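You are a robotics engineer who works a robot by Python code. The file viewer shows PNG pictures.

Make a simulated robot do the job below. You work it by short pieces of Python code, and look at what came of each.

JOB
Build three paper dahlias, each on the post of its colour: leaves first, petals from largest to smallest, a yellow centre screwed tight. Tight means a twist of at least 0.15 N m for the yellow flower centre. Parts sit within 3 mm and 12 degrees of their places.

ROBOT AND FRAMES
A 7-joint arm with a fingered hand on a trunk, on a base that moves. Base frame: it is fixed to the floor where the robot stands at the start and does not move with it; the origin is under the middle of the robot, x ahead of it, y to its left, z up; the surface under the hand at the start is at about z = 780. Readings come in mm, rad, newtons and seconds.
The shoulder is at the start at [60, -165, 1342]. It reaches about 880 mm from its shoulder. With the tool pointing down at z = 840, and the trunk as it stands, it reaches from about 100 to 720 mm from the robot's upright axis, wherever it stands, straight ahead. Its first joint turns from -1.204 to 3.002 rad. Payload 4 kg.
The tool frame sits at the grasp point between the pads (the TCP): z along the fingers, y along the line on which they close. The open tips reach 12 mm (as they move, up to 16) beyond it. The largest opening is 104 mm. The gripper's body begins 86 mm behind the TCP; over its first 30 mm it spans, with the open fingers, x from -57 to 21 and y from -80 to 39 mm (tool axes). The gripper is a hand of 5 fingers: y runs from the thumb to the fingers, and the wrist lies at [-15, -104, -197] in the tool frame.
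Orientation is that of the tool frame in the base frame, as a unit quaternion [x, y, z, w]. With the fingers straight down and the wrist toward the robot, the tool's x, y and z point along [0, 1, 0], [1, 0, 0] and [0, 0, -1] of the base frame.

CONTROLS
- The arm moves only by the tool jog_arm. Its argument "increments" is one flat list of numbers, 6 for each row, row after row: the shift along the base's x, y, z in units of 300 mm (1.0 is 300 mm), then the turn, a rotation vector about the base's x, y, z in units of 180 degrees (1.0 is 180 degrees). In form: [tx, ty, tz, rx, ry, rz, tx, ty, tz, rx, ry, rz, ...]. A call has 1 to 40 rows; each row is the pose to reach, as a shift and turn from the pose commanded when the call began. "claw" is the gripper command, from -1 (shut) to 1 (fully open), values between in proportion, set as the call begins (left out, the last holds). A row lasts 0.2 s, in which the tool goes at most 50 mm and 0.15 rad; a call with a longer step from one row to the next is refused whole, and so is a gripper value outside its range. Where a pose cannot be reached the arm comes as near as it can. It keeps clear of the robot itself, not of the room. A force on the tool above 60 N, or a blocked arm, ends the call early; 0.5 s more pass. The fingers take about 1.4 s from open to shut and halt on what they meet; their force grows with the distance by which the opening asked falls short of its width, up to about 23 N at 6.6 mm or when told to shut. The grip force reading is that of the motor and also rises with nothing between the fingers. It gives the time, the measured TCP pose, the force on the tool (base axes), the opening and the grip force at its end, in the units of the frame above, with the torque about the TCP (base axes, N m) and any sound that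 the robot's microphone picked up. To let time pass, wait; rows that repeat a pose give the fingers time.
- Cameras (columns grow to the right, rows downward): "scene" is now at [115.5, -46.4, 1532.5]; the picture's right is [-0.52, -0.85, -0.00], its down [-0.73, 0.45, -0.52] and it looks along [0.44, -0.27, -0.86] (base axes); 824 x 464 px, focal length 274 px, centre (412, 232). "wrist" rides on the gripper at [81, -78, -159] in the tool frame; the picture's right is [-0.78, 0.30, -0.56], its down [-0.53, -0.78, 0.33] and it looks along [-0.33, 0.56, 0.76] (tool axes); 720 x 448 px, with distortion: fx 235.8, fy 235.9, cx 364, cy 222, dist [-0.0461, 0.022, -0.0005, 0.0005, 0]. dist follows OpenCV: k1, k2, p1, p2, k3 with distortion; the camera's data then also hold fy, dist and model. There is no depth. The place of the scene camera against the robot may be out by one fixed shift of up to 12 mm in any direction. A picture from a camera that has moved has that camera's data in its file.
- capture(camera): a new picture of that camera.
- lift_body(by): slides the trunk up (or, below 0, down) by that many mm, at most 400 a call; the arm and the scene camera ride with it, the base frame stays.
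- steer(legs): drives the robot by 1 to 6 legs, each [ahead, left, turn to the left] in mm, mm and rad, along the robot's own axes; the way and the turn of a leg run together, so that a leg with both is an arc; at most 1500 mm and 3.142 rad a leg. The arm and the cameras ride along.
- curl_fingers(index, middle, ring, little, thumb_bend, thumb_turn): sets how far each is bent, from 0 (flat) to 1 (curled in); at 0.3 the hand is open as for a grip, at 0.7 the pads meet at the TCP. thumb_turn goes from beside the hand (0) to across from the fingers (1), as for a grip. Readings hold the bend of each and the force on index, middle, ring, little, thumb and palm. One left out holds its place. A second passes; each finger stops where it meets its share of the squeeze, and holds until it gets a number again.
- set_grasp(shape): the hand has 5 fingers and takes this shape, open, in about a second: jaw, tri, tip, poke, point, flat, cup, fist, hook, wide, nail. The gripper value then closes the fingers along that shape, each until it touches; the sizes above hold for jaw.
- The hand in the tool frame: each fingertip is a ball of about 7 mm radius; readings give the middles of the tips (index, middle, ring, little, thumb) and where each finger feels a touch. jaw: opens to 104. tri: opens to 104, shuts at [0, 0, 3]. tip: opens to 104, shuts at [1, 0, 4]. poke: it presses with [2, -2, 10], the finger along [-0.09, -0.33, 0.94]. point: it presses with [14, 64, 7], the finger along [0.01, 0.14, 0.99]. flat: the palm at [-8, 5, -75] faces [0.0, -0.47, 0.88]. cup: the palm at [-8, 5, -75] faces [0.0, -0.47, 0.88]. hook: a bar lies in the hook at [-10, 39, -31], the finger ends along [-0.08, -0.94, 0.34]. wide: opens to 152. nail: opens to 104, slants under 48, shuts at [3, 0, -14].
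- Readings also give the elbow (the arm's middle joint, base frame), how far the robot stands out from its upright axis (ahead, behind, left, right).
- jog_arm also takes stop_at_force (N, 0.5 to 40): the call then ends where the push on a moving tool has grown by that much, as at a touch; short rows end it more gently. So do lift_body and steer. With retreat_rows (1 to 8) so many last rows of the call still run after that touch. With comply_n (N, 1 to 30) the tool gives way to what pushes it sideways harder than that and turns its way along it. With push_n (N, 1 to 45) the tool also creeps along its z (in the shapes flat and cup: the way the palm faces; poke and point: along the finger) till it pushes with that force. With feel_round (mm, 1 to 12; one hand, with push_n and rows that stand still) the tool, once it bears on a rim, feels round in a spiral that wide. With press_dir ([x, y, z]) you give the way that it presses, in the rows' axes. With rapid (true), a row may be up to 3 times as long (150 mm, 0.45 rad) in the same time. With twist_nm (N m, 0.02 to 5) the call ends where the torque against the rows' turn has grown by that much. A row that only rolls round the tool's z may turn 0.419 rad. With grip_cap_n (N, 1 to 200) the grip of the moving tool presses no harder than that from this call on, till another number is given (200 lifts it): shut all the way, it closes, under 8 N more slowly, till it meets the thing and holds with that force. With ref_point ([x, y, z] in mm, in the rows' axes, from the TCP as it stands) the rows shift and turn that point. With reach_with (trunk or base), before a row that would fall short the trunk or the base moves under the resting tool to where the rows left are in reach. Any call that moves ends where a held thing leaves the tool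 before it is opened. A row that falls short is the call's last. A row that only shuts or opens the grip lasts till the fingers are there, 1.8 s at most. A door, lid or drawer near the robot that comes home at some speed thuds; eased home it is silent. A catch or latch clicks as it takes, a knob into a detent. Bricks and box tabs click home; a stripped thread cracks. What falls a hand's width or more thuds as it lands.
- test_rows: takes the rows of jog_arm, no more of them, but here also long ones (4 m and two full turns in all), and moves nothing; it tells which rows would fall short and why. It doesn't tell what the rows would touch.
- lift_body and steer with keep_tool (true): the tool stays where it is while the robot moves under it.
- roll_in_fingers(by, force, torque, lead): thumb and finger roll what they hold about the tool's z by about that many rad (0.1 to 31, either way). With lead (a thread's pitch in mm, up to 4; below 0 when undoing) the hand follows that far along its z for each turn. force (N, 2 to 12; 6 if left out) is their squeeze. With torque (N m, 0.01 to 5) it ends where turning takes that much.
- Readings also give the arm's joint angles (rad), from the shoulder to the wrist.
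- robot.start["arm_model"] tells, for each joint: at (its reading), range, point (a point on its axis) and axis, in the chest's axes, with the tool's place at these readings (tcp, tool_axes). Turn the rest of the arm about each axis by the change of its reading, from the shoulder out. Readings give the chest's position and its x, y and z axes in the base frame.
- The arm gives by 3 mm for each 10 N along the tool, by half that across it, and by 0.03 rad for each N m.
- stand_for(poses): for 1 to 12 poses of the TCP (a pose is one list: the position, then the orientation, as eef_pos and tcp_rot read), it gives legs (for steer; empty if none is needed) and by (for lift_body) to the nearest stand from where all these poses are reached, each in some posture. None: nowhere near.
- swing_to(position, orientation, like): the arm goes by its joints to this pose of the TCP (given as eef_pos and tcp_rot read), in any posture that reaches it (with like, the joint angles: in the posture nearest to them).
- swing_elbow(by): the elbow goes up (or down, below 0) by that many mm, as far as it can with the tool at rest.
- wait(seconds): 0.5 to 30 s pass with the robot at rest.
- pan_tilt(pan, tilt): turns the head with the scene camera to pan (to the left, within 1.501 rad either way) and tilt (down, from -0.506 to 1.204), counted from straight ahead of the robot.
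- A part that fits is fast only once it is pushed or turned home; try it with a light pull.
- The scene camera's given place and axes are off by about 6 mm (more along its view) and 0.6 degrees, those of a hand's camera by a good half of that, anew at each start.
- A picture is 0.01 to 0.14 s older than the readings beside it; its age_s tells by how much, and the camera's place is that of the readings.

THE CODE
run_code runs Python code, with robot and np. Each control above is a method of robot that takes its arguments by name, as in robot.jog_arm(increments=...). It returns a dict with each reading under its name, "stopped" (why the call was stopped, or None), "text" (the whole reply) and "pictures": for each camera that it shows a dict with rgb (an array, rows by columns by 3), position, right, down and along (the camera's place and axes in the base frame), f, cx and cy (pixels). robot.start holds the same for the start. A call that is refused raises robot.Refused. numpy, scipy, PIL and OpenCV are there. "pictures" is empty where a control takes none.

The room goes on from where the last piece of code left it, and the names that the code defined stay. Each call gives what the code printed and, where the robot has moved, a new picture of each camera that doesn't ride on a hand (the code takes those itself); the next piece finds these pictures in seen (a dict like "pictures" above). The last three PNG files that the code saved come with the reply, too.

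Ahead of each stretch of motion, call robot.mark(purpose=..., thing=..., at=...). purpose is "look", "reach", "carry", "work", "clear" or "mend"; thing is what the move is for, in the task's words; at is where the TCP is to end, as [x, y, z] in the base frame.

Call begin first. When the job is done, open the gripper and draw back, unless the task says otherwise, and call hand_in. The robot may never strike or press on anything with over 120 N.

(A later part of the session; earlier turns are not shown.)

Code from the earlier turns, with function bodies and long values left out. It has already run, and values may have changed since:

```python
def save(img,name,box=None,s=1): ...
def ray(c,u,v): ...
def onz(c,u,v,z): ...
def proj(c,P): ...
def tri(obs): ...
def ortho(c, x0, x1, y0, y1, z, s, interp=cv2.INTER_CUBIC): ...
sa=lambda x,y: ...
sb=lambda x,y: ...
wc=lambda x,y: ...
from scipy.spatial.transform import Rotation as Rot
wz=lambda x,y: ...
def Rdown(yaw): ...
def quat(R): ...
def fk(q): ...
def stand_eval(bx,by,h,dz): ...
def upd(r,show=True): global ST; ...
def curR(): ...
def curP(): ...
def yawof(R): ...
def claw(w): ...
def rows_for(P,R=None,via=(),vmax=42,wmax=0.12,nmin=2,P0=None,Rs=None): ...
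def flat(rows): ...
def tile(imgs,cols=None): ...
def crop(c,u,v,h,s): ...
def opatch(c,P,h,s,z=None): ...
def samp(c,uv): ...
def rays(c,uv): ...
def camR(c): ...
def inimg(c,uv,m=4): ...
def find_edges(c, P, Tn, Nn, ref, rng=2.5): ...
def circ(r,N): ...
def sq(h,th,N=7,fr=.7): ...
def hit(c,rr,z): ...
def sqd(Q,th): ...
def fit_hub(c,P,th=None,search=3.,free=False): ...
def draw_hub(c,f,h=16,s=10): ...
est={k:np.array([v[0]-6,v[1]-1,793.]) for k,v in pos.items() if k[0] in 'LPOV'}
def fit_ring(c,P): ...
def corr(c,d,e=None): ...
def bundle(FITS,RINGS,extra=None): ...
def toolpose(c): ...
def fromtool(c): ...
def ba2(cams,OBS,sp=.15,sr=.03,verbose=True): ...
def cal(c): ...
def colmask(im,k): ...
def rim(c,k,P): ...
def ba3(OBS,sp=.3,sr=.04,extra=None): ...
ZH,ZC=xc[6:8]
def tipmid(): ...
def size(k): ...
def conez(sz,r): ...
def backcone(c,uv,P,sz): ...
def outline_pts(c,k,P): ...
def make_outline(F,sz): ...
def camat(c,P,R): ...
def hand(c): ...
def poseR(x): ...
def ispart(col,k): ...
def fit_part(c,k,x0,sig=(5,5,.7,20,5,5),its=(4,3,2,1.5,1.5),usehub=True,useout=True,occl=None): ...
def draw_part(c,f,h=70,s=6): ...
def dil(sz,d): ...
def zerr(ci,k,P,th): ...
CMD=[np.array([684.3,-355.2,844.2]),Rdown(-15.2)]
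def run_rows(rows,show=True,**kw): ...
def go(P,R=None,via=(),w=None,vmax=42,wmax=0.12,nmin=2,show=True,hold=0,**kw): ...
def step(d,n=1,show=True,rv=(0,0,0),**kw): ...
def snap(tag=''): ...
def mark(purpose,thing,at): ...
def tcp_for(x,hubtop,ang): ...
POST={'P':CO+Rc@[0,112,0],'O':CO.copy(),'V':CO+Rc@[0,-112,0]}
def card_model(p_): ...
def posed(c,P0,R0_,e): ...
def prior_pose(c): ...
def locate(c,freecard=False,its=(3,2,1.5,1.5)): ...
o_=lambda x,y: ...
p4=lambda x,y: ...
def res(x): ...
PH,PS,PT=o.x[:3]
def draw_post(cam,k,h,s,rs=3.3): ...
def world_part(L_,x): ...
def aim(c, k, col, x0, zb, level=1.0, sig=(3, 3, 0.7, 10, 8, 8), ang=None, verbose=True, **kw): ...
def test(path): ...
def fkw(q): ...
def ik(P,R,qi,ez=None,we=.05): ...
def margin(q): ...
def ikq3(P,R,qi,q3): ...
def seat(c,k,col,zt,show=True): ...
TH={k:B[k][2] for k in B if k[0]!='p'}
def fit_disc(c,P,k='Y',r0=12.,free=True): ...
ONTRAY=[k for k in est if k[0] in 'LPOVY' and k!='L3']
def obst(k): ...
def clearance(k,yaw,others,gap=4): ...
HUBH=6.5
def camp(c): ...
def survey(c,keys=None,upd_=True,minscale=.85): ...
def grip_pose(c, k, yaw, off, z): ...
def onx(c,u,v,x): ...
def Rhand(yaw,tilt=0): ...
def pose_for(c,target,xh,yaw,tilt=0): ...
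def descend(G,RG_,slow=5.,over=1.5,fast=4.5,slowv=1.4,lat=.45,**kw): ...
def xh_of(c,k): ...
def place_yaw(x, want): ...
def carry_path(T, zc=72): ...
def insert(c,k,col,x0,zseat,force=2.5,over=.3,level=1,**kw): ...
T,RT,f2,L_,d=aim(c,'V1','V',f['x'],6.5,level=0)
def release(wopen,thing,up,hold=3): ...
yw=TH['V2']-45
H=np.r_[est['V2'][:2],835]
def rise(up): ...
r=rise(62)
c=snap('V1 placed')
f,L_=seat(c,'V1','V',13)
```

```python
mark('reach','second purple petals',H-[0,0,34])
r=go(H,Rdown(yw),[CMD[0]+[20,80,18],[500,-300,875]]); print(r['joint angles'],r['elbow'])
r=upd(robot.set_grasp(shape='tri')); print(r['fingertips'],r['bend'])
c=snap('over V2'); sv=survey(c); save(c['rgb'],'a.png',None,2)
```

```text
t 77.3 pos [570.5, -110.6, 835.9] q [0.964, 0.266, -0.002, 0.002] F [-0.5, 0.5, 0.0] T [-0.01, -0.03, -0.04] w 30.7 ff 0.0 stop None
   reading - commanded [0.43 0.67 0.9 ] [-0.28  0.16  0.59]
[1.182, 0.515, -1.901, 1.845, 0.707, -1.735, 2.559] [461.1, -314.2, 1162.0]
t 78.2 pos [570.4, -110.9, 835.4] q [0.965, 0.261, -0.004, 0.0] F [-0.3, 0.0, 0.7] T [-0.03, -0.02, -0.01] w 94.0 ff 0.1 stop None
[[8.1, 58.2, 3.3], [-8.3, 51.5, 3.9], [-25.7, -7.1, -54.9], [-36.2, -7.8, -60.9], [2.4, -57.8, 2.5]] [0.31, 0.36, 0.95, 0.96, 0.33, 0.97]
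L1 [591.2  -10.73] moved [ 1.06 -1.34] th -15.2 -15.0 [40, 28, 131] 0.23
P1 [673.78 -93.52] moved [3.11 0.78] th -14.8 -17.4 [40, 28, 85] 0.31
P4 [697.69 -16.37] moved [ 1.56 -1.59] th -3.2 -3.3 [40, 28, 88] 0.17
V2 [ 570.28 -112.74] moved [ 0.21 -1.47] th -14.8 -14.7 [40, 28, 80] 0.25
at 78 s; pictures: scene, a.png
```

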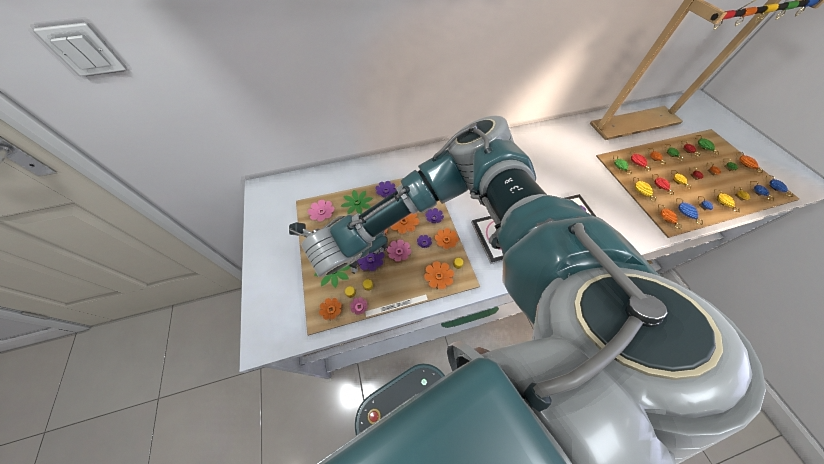

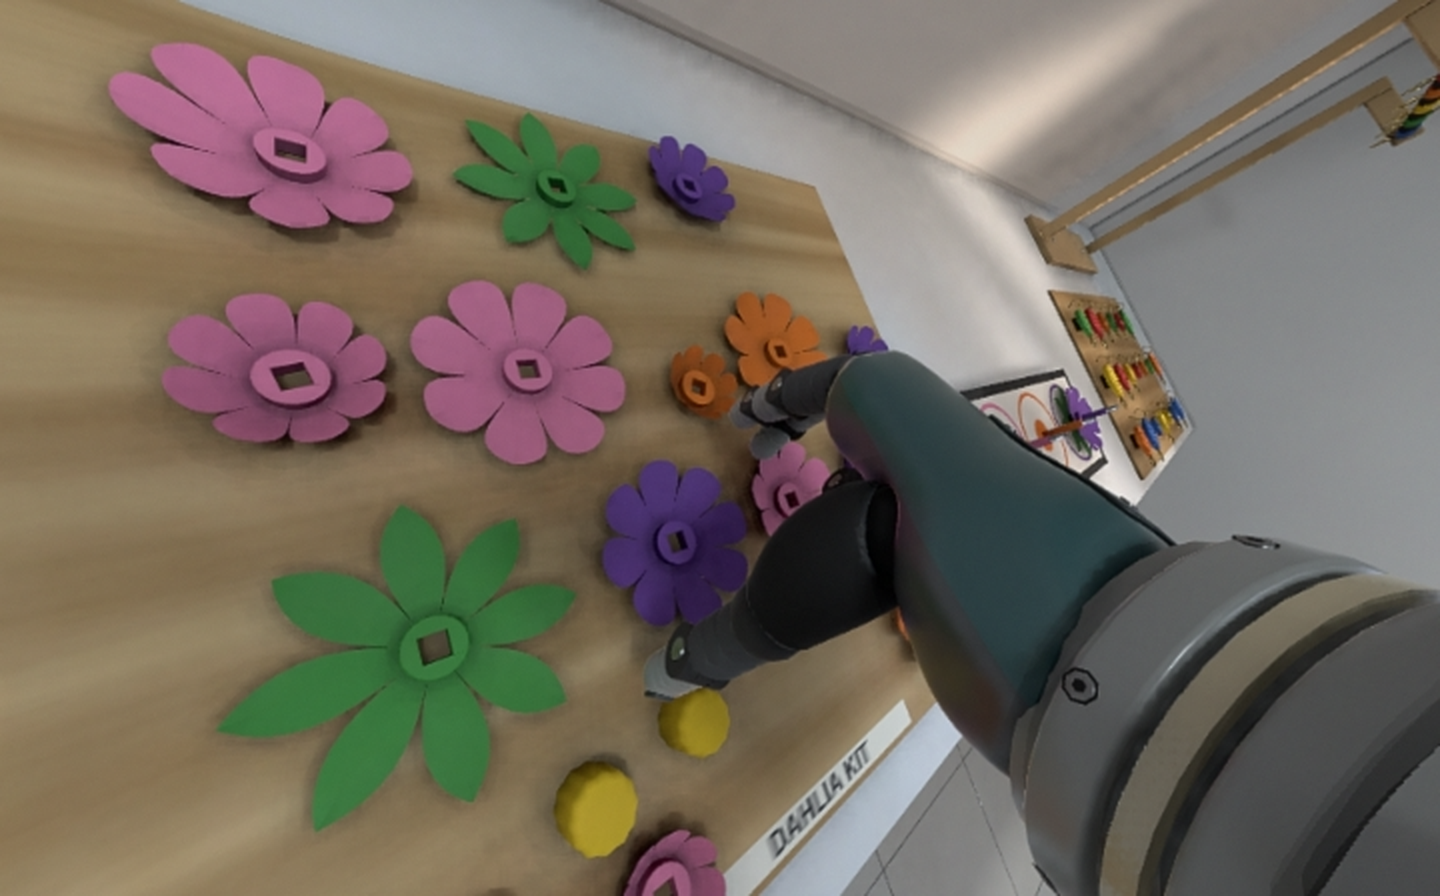

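```python
r=upd(robot.swing_elbow(by=-130)); print(r['joint angles'],r['elbow'])
c=snap('over V2 b'); sv=survey(c,['V2'])
G,RGp=pose_for(c,est['V2'],[0,0,ZH-800.8],TH['V2']-45,0)
r=go(G+[0,0,20],RGp,w=90,vmax=8,hold=2,grip_cap_n=200); print(r['fingertips'],r['joint angles'])
c=snap('over V2 c'); sv=survey(c,['V2']); save(crop(c,360,270,95,5),'a.png')
```

```text
t 80.2 pos [570.4, -110.5, 835.9] q [0.965, 0.261, -0.004, 0.0] F [0.1, -0.1, -0.3] T [0.01, 0.0, -0.04] w 102.6 ff 0.0 stop None
[0.581, 0.49, -1.162, 1.834, 0.157, -1.97, 2.04] [357.1, -311.5, 1032.5]
V2 [ 570.47 -112.85] moved [ 0.19 -0.11] th -14.8 -14.8 [34, 28, 87] 0.27
t 81.8 pos [570.6, -110.7, 821.1] q [0.965, 0.261, 0.0, 0.003] F [-1.3, 0.0, 0.2] T [0.0, 0.01, 0.0] w 89.2 ff 0.0 stop None
   reading - commanded [0.3  2.54 0.75] [-0.39  0.13  0.07]
[[8.6, 52.2, 4.1], [-8.8, 50.9, 3.7], [-24.9, -6.6, -56.0], [-36.8, -9.5, -62.3], [0.6, -52.3, 3.2]] [0.564, 0.49, -1.175, 1.803, 0.134, -1.93, 2.053]
V2 [ 570.46 -111.7 ] moved [-0.02  1.15] th -15.0 -14.8 [30, 26, 69] 0.28
at 82 s; pictures: scene, a.png
```

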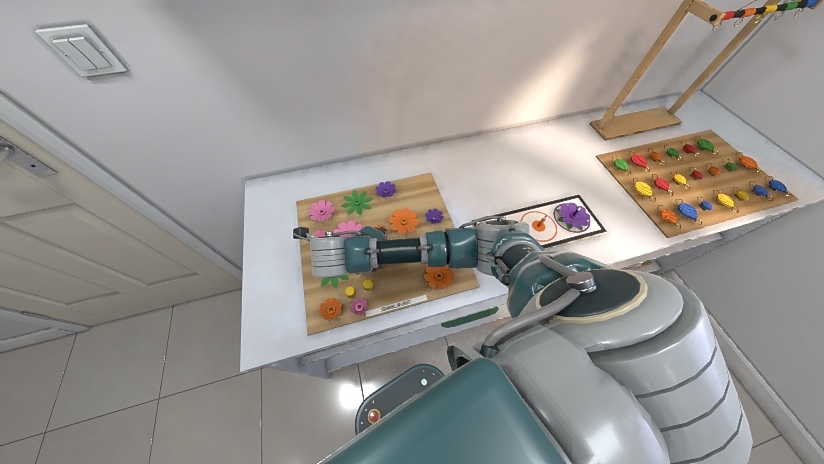

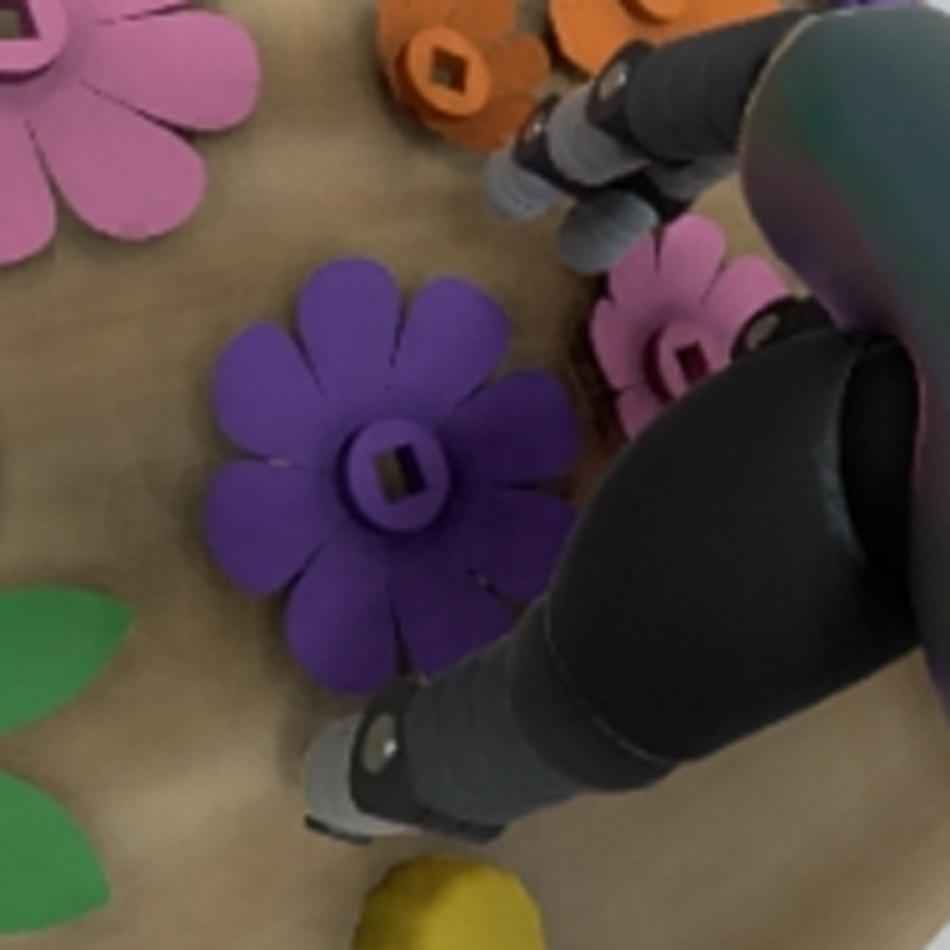

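```python
def sync(a=.5):
    CMD[0]=CMD[0]+a*(curP()-CMD[0]); CMD[1]=Rot.from_rotvec(a*Rot.from_matrix(curR()@CMD[1].T).as_rotvec()).as_matrix()@CMD[1]
G,RGp=pose_for(c,est['V2'],[1.0,0,ZH-800.3],TH['V2']-45,0)
r=descend(G,RGp,slow=3,over=0,stop_at_force=2); print(r['finger forces'],r['fingertips'])
c=snap('V2 low'); x0=xh_of(c,'V2'); f=fit_part(hand(c),'V2',x0,sig=(3,3,.7,5,4,4)); print(x0,f['x'],f['n'],f['rms']); a1=draw_part(hand(c),f,85,5)
if not r['stopped'] and abs(f['x'][0]-1)<1.6 and abs(f['x'][1])<1.6:
    r=run_rows([[0]*6]*4,claw=-1,grip_cap_n=3); print(r['finger forces'],r['fingertips'],r.get('touch'))
    c=snap('V2 shut'); f=fit_part(hand(c),'V2',f['x'],sig=(3,3,2,5,8,8),its=(6,4,3,2,1.5)); print(f['x'],f['n'],f['rms'])
save(tile([a1,draw_part(hand(c),f,85,5)]),'a.png')
```

```text
t 83.6 pos [570.6, -109.7, 800.8] q [0.965, 0.261, 0.0, 0.003] F [-0.4, -0.6, 0.5] T [-0.04, -0.03, 0.01] w 89.2 ff 0.0 stop None
   reading - commanded [0.79 2.4  0.88] [-0.53 -0.02  0.28]
[0.1, 0.0, 0.0, 0.0, 0.1, 0.1] [[8.6, 52.2, 4.1], [-8.8, 50.9, 3.7], [-24.9, -6.6, -56.0], [-36.1, -7.9, -61.5], [0.6, -52.3, 3.2]]
[ 0.8  -0.19 -6.61 44.9  -0.03  0.1 ] [ 1.06  0.33 -6.74 44.74  1.19 -0.26] [29, 28, 57] 0.26
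t 85.2 pos [570.6, -109.9, 800.8] q [0.965, 0.261, 0.0, 0.003] F [-0.5, 0.3, 0.0] T [0.0, 0.06, -0.03] w 75.6 ff 3.6 stop None
   reading - commanded [0.79 2.2  0.88] [-0.53 -0.02  0.28]
[1.6, 0.7, 0.0, 0.0, 2.5, 0.0] [[9.2, 42.4, 3.2], [-8.5, 40.6, 3.6], [-25.5, -6.4, -60.7], [-36.2, -6.9, -66.1], [0.7, -46.0, 3.2]] [[7.2, 37.6, 1.6], [-7.5, 36.6, 0.1], None, None, [0.1, -40.0, 3.2]]
[-0.95  0.17 -5.16 44.8  -5.11 -1.52] [27, 28, 43] 0.25
at 85 s; pictures: scene, a.png
```

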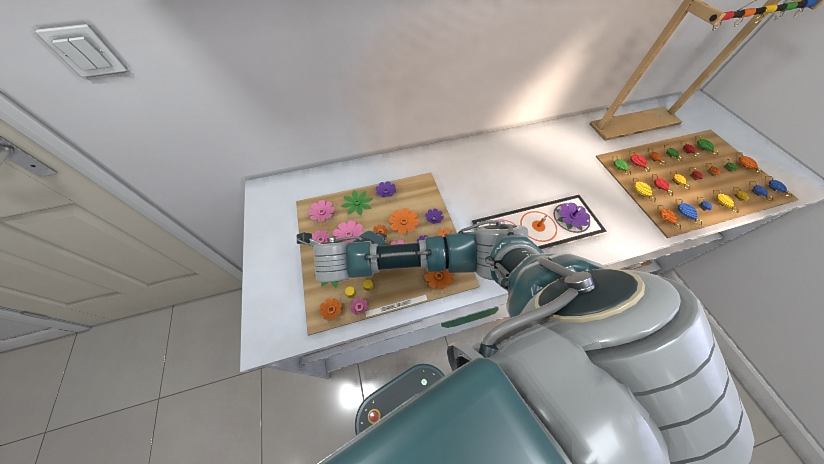

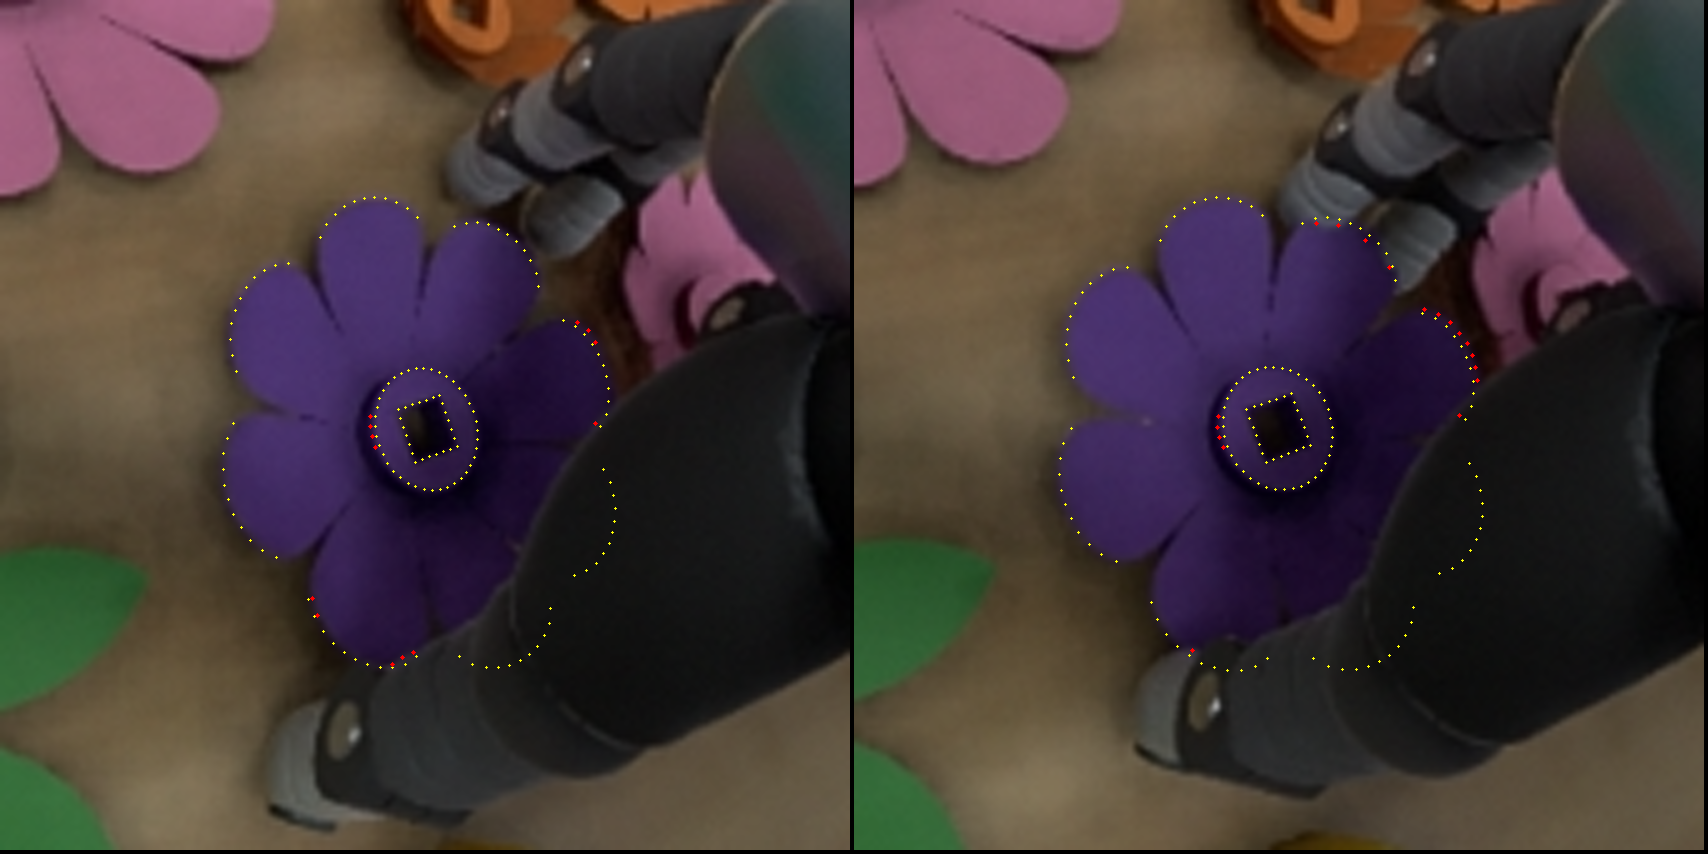

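```python
sync(.8)
mark('carry','second purple petals to the purple post',POST['V']+[0,0,26])
r=run_rows([[0,0,z/300,0,0,0] for z in (3,10,22,34,42)]); print(r['finger forces'],r['fingertips'],r.get('touch'))
c=snap('V2 lifted'); f=fit_part(hand(c),'V2',f['x'],sig=(3,3,2,5,8,8),its=(6,4,3,2,1.5)); print(f['x'],f['n'],f['rms'])
save(draw_part(hand(c),f,85,5),'a.png')
T,RT=tcp_for(f['x'],POST['V']+[0,0,PT+8+HUBH],place_yaw(f['x'],-55)); via=carry_path(T); print(T,yawof(RT),via)
print(test([(via[0],CMD[1]),(T,RT),(T-[0,0,50],RT),(T+[0,0,15],RT),(np.r_[est['V3'][:2],835],Rdown(-41))]))
```

```text
t 86.6 pos [569.8, -113.1, 842.1] q [0.966, 0.26, -0.003, -0.001] F [0.1, -0.3, 0.8] T [-0.02, -0.01, -0.05] w 73.2 ff 2.5 stop None
   reading - commanded [-0.64 -2.76 -0.52] [ 0.25  0.45 -0.09]
[2.3, 0.5, 0.1, 0.0, 2.9, 0.0] [[9.2, 42.4, 3.2], [-8.5, 42.1, 4.1], [-25.8, -5.5, -61.7], [-35.2, -6.7, -66.9], [0.2, -46.3, 3.0]] [[6.5, 38.9, 1.2], [-6.4, 38.0, -0.9], None, None, [0.5, -40.1, 1.7]]
[ -0.18  -0.14  -4.65  45.09 -10.56  -2.29] [27, 28, 53] 0.28
[ 381.29 -698.3   866.21] -59.84636861840953 [array([ 533.69, -224.57,  874.21]), array([ 402.73, -631.67,  880.21])]
(19, 'every row is in reach')
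at 87 s; pictures: scene, a.png
```

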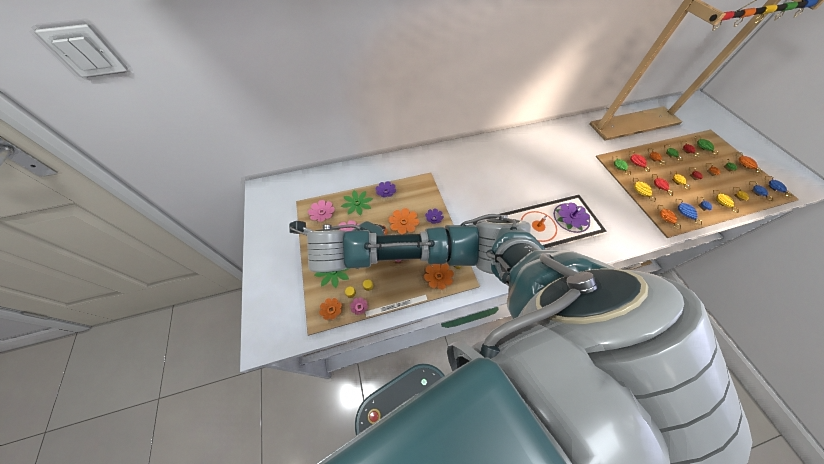

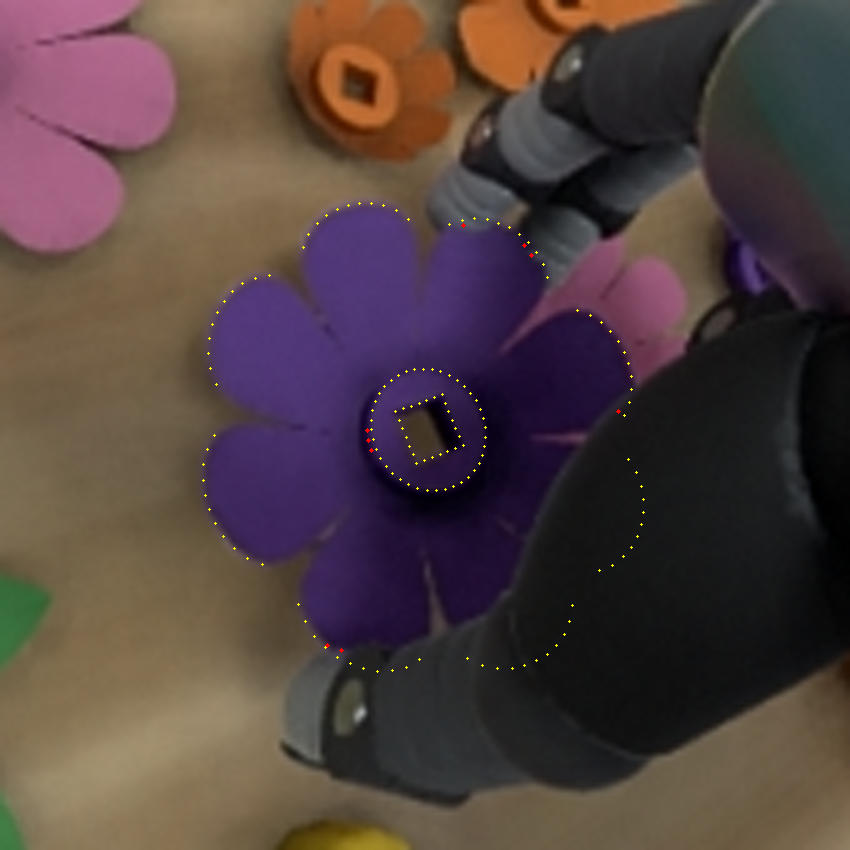

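```python
c=snap('V2 lifted b'); f=fit_part(hand(c),'V2',f['x'],sig=(3,3,2,5,8,8),its=(6,4,3,2,1.5)); print(f['x'],f['n'],f['rms'])
r=upd(robot.wait(seconds=1)); print(r['finger forces'],r['fingertips'],r.get('touch'))
c=snap('V2 lifted c'); f=fit_part(hand(c),'V2',f['x'],sig=(3,3,2,5,8,8),its=(6,4,3,2,1.5)); print(f['x'],f['n'],f['rms'])
save(draw_part(hand(c),f,85,5),'a.png')
```

```text
[ -0.18  -0.14  -4.67  45.12 -10.53  -2.35] [27, 28, 51] 0.28
t 87.6 pos [569.7, -112.9, 841.7] q [0.965, 0.261, -0.003, -0.001] F [0.8, -1.2, 0.5] T [0.0, 0.03, 0.0] w 73.2 ff 2.8 stop None
[2.3, 0.5, 0.0, 0.1, 2.8, 0.1] [[9.2, 42.4, 3.2], [-8.5, 42.1, 4.1], [-25.8, -5.5, -61.7], [-35.2, -6.7, -66.9], [0.2, -46.3, 3.0]] [[6.6, 38.8, 0.7], [-6.2, 38.7, -1.4], None, None, [-0.3, -40.2, 1.4]]
[ -0.15  -0.14  -4.71  45.11 -10.56  -2.4 ] [26, 28, 53] 0.29
at 88 s; pictures: scene, a.png
```

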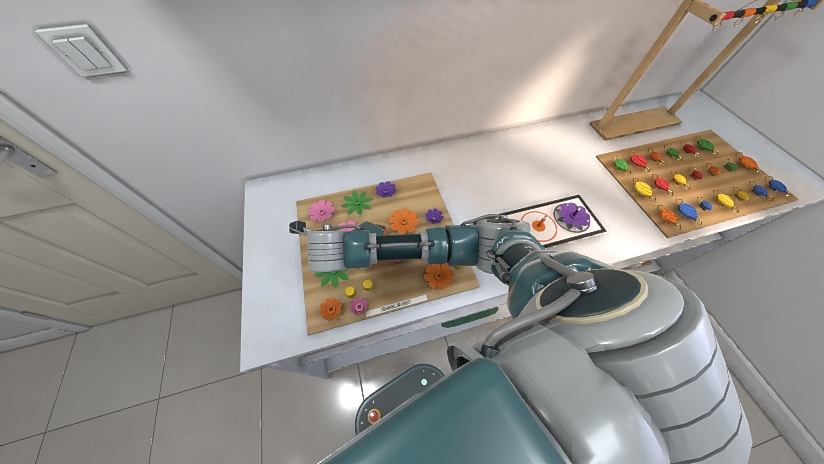

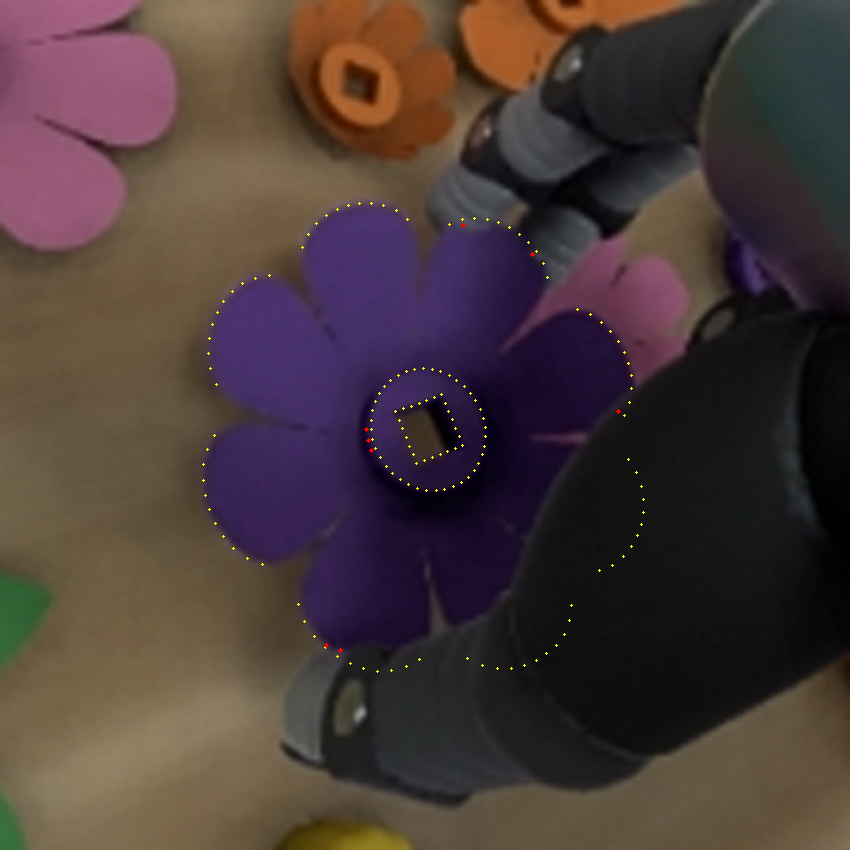

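```python
sync(.4)
r=go(T,RT,via); print(r['joint angles'],r['elbow'],r['finger forces'])
c=snap('V2 over pV'); T,RT,f,L_,d=aim(c,'V2','V',f['x'],PS+1,level=1); print(T-CMD[0])
save(tile([draw_part(hand(c),f,85,5),draw_post(L_['cam'],'V',40,10)]),'a.png')
```

```text
t 93.1 pos [379.7, -698.0, 865.8] q [0.962, 0.257, 0.082, -0.046] F [-0.8, -0.1, 0.6] T [0.02, 0.0, 0.03] w 74.9 ff 3.5 stop None
   reading - commanded [-1.59  0.3  -0.41] [0.27 0.28 0.01]
[0.489, 1.766, -1.597, 1.401, -0.112, -0.068, 2.683] [155.6, -506.6, 1326.6] [2.0, 0.2, 0.0, 0.0, 2.2, 0.0]
in hand [  0.09  -0.2   -4.93  44.65 -11.69  -2.8 ] [40, 25, 47] 0.25 card [87, 79, 33, 58] 0.121 [-1.33 -0.53 -0.54  0.25 -0.01 -0.07] 
 underside-post [-2.11 -0.65 59.63] turn -0.5 tilt [0.85 0.61]
[  1.94   0.52 -19.09]
at 93 s; pictures: scene, a.png
```

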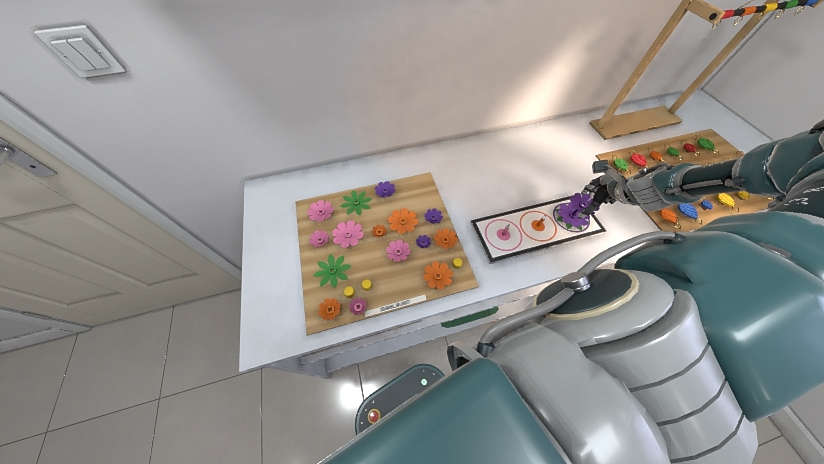

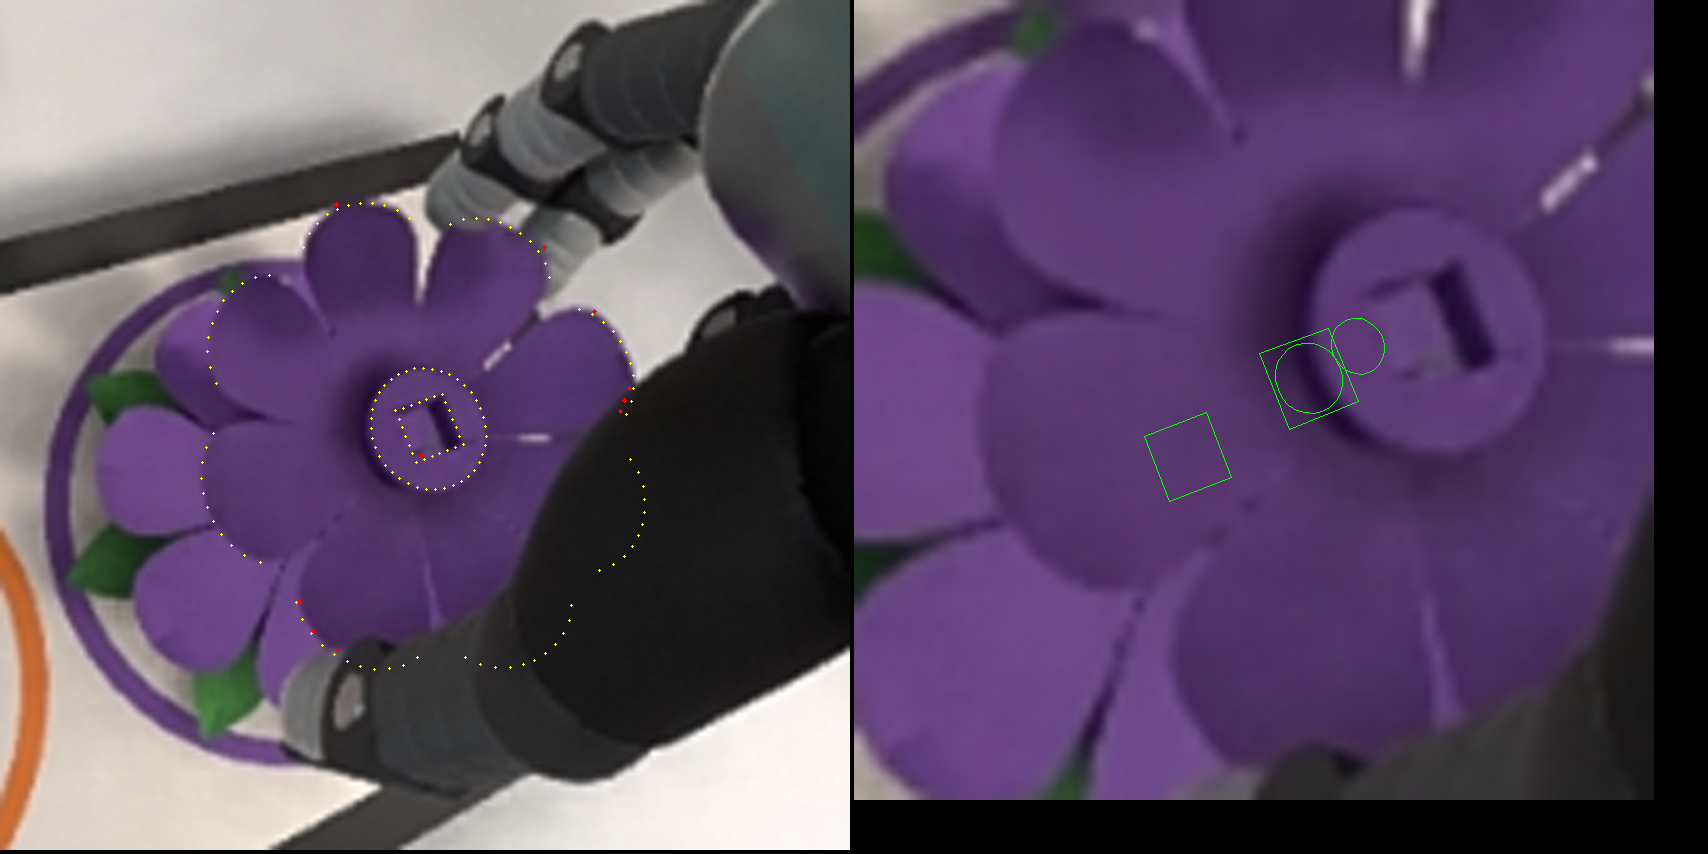

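```python
def stage1(c,k,col,x0,zb=None,level=1):
    zb=PS+3 if zb is None else zb
    T,RT,f,L_,d=aim(c,k,col,x0,zb,level=level,verbose=False)
    dd=T-CMD[0]; rv=Rot.from_matrix(RT@CMD[1].T).as_rotvec()/np.pi; h=d[2]
    zs=np.r_[h-(h-PT)*np.array([.15,.45,.9]),np.linspace(PT,zb,4)[1:]]; s=np.r_[.7,1,np.ones(4)]
    return run_rows(np.c_[s*dd[0]/300,s*dd[1]/300,(zs-zb+dd[2])/300,np.outer(s,rv)],stop_at_force=2)
r=stage1(c,'V2','V',f['x']); print(r['joint angles'])
c=snap('V2 on stud'); T,RT,f,L_,d=aim(c,'V2','V',f['x'],PS+1,level=1); print(T-CMD[0])
save(tile([draw_part(hand(c),f,85,5),draw_post(L_['cam'],'V',40,10)]),'a.png')
```

```text
t 94.7 pos [382.6, -698.7, 848.3] q [0.959, 0.263, 0.093, -0.046] F [0.3, 0.2, -0.4] T [-0.02, -0.02, -0.01] w 74.9 ff 2.9 stop None
   reading - commanded [-0.62 -0.95 -0.91] [-0.13 -0.13  0.16]
[0.822, 1.728, -1.894, 1.351, -0.201, -0.054, 2.716]
in hand [ -0.05  -0.2   -5.    44.66 -11.86  -3.53] [40, 27, 41] 0.2 card [86, 75, 29, 55] 0.12 [-1.46 -1.05 -0.46  0.08 -0.06 -0.13] 
 underside-post [ 0.36 -1.12 42.42] turn -0.0 tilt [-0.49  1.02]
[-0.26  0.92 -1.87]
at 95 s; pictures: scene, a.png
```

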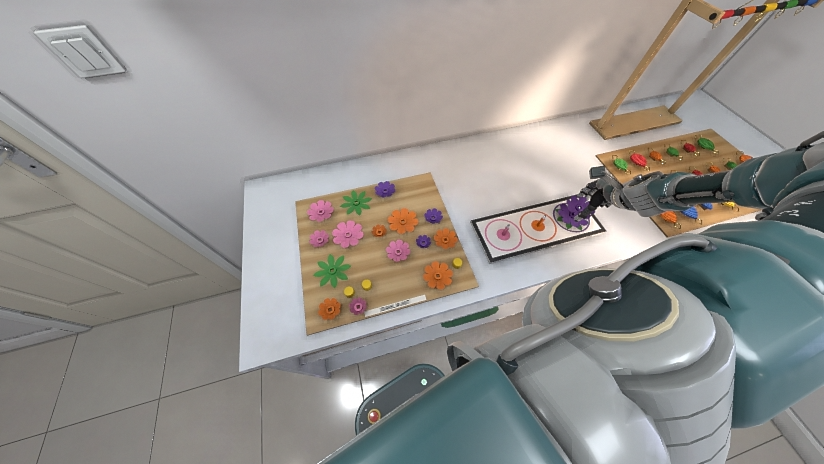

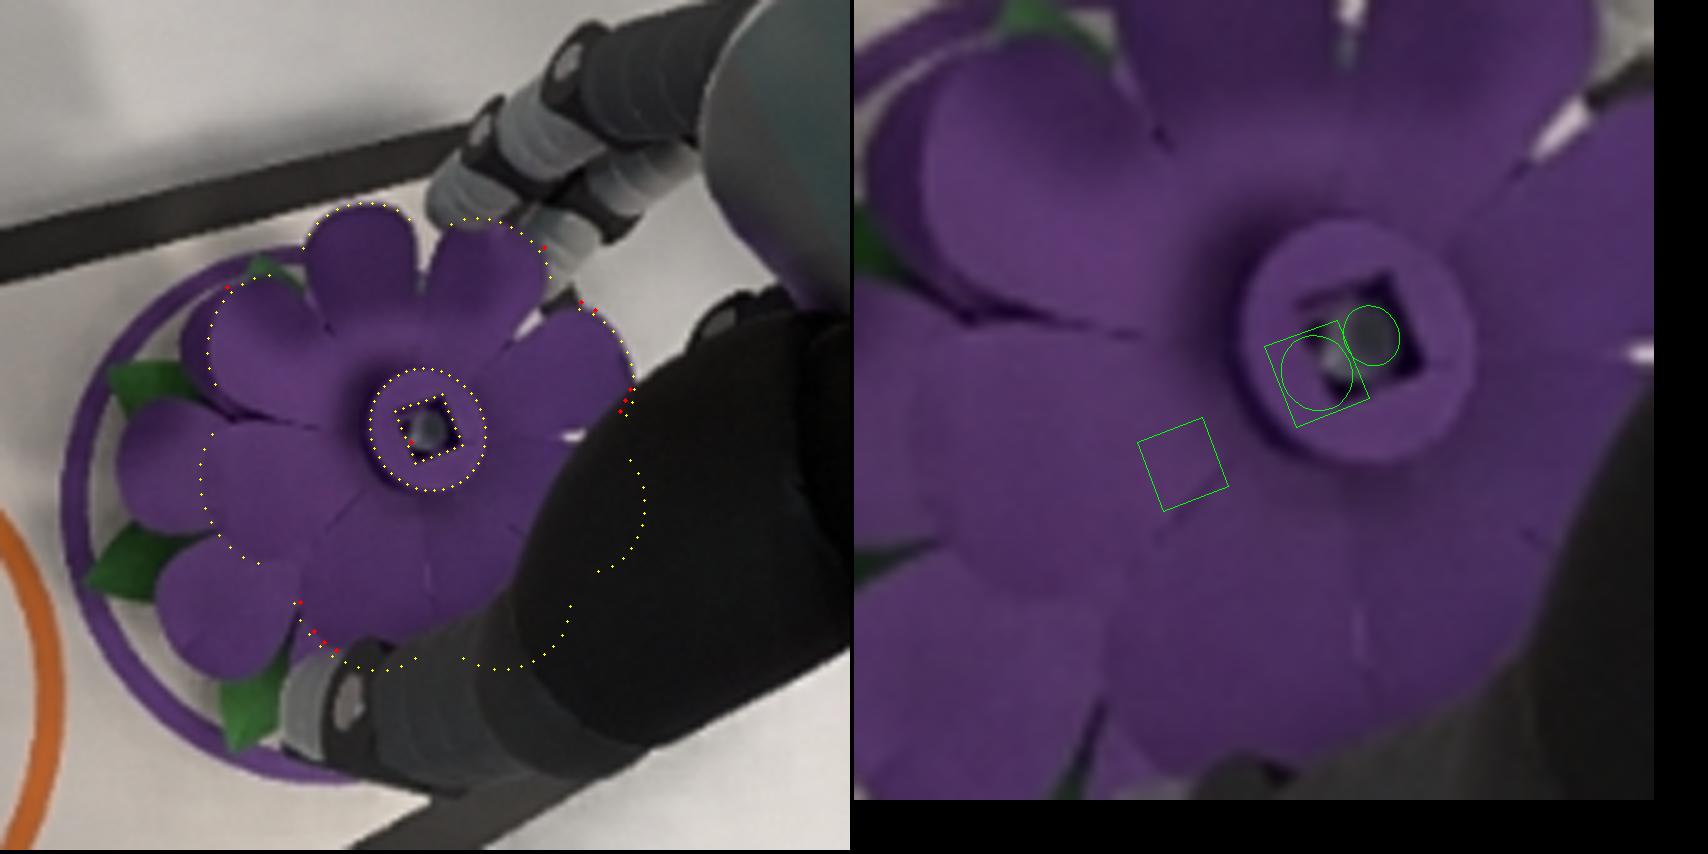

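```python
def stage2(c,k,col,x0,zend,force=1.5,level=1,gain=1.,**kw):
    T,RT,f,L_,d=aim(c,k,col,x0,zend,level=level,verbose=False,**kw)
    dd=T-CMD[0]; rv=Rot.from_matrix(RT@CMD[1].T).as_rotvec()/np.pi; h=d[2]
    zs=[h-.3,h-1.2]; z=zs[-1]
    while z>zend+1e-6:
        v=1.8 if (z>PS-2 or z<zend+4) else 4.6
        z=max(z-v,zend); zs.append(z)
    s=np.ones(len(zs))
    z0=CMD[0][2]; r=run_rows(np.c_[gain*s*dd[0]/300,gain*s*dd[1]/300,(np.array(zs)-zend+dd[2])/300,np.outer(s,rv)],stop_at_force=force)
    print('underside now about',round(h+CMD[0][2]-z0,1),'aimed',zend,r['joint angles'],r['finger forces']); return r
r=stage2(c,'V2','V',f['x'],16)
c=snap('V2 inserted'); T,RT,f2,L_,d=aim(c,'V2','V',f['x'],14.3,level=0,sig=(3,3,3,10,8,8),its=(6,4,3,2,1.5))
save(tile([draw_part(hand(c),f2,85,5),draw_post(L_['cam'],'V',40,10)]),'a.png')
```

```text
t 97.4 pos [382.8, -698.6, 821.8] q [0.959, 0.263, 0.093, -0.057] F [0.4, -0.7, -0.4] T [0.01, 0.01, -0.01] w 72.0 ff 2.8 stop stopped in row 10: the force on the tool changed by as much as was asked; the commanded pose now lies on the row's line, as far along as the tool got
   reading - commanded [-0.16 -1.78 -1.02] [ 0.03 -0.3   0.24]
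underside now about 16.0 aimed 16 [1.292, 1.682, -2.353, 1.267, -0.236, -0.024, 2.728] [1.9, 0.1, 0.1, 0.0, 2.3, 0.0]
in hand [  0.91  -0.54  -4.18  43.56 -10.99  -4.84] [20, 13, 48] 0.29 card [83, 71, 24, 58] 0.106 [-1.27 -1.05 -0.69  0.04 -0.38 -0.15] 
 underside-post [ 0.74 -1.58 16.43] turn -1.2 tilt [-1.8   0.61]
at 97 s; pictures: scene, a.png
```

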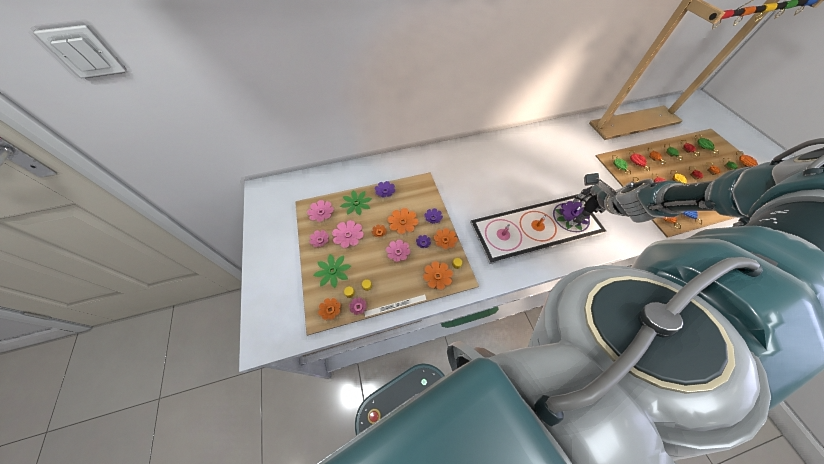

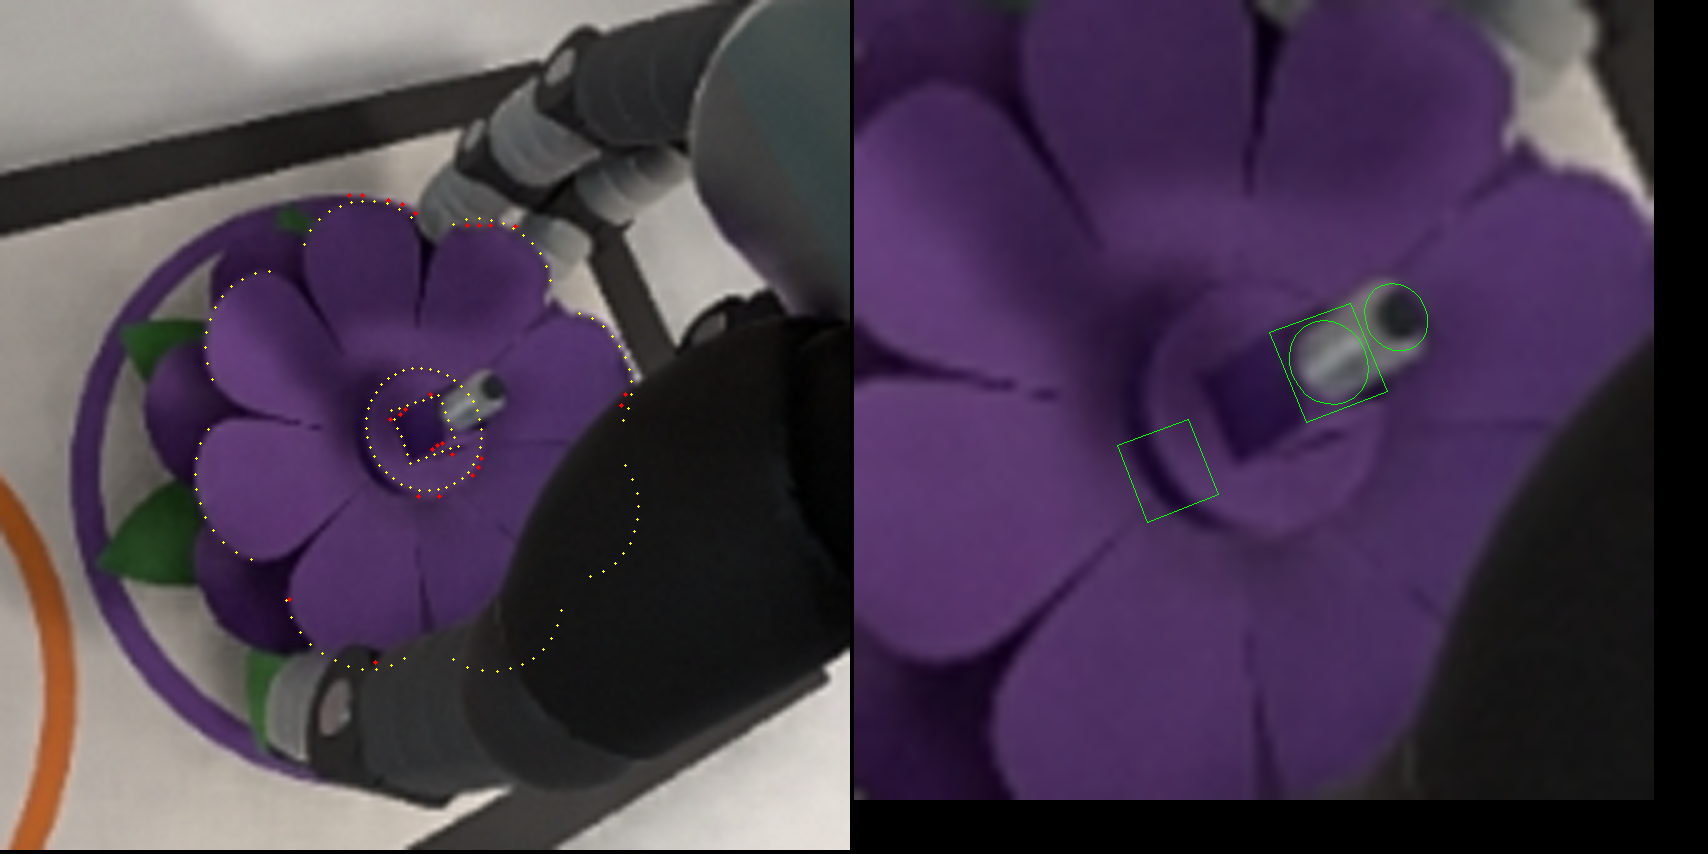

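```python
ONTRAY.remove('V2')
def letgo(wopen,thing,up):
    mark('clear',thing,CMD[0]+[0,0,up])
    r=run_rows([[0]*6],claw=claw(wopen),grip_cap_n=200); print(r['finger forces'])
    if max(r['finger forces'])>3: print('still pressing'); return r
    return rise(up)
r=letgo(92,'second purple petals',48); print(r['joint angles'])
c=snap('V2 placed'); f,L_=seat(c,'V2','V',21); save(draw_part(L_['cam'],f,75,6),'a.png')
yw=TH['V3']-22.5; H=np.r_[est['V3'][:2],828]
via=[CMD[0]+[50,55,10],H+(CMD[0]-H)*[.25,.25,0]+[0,0,35]]
rows=rows_for(H,Rdown(yw),via,P0=CMD[0],Rs=CMD[1]); print(len(rows),robot.test_rows(increments=flat(rows))['text'].split('\n')[0])
```

```text
t 99.0 pos [382.7, -698.6, 821.7] q [0.959, 0.262, 0.094, -0.056] F [-0.6, 0.0, -0.7] T [0.02, 0.01, 0.0] w 92.6 ff 0.1 stop None
   reading - commanded [-0.26 -1.78 -1.12] [-0.04 -0.44  0.11]
[0.1, 0.0, 0.0, 0.1, 0.1, 0.0]
t 100.6 pos [381.4, -697.2, 871.2] q [0.959, 0.261, 0.091, -0.059] F [0.9, 0.0, -0.3] T [0.01, -0.01, 0.0] w 92.6 ff 0.1 stop None
   reading - commanded [-1.56 -0.38  0.38] [ 0.22 -0.01  0.05]
[0.515, 1.777, -1.607, 1.388, -0.138, -0.012, 2.709]
seat V2 [-0.26 -0.12 21.17  1.86 -0.32 -0.68] [21, 17, 55] 0.27
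20 every row is in reach
at 101 s; pictures: scene, a.png
```

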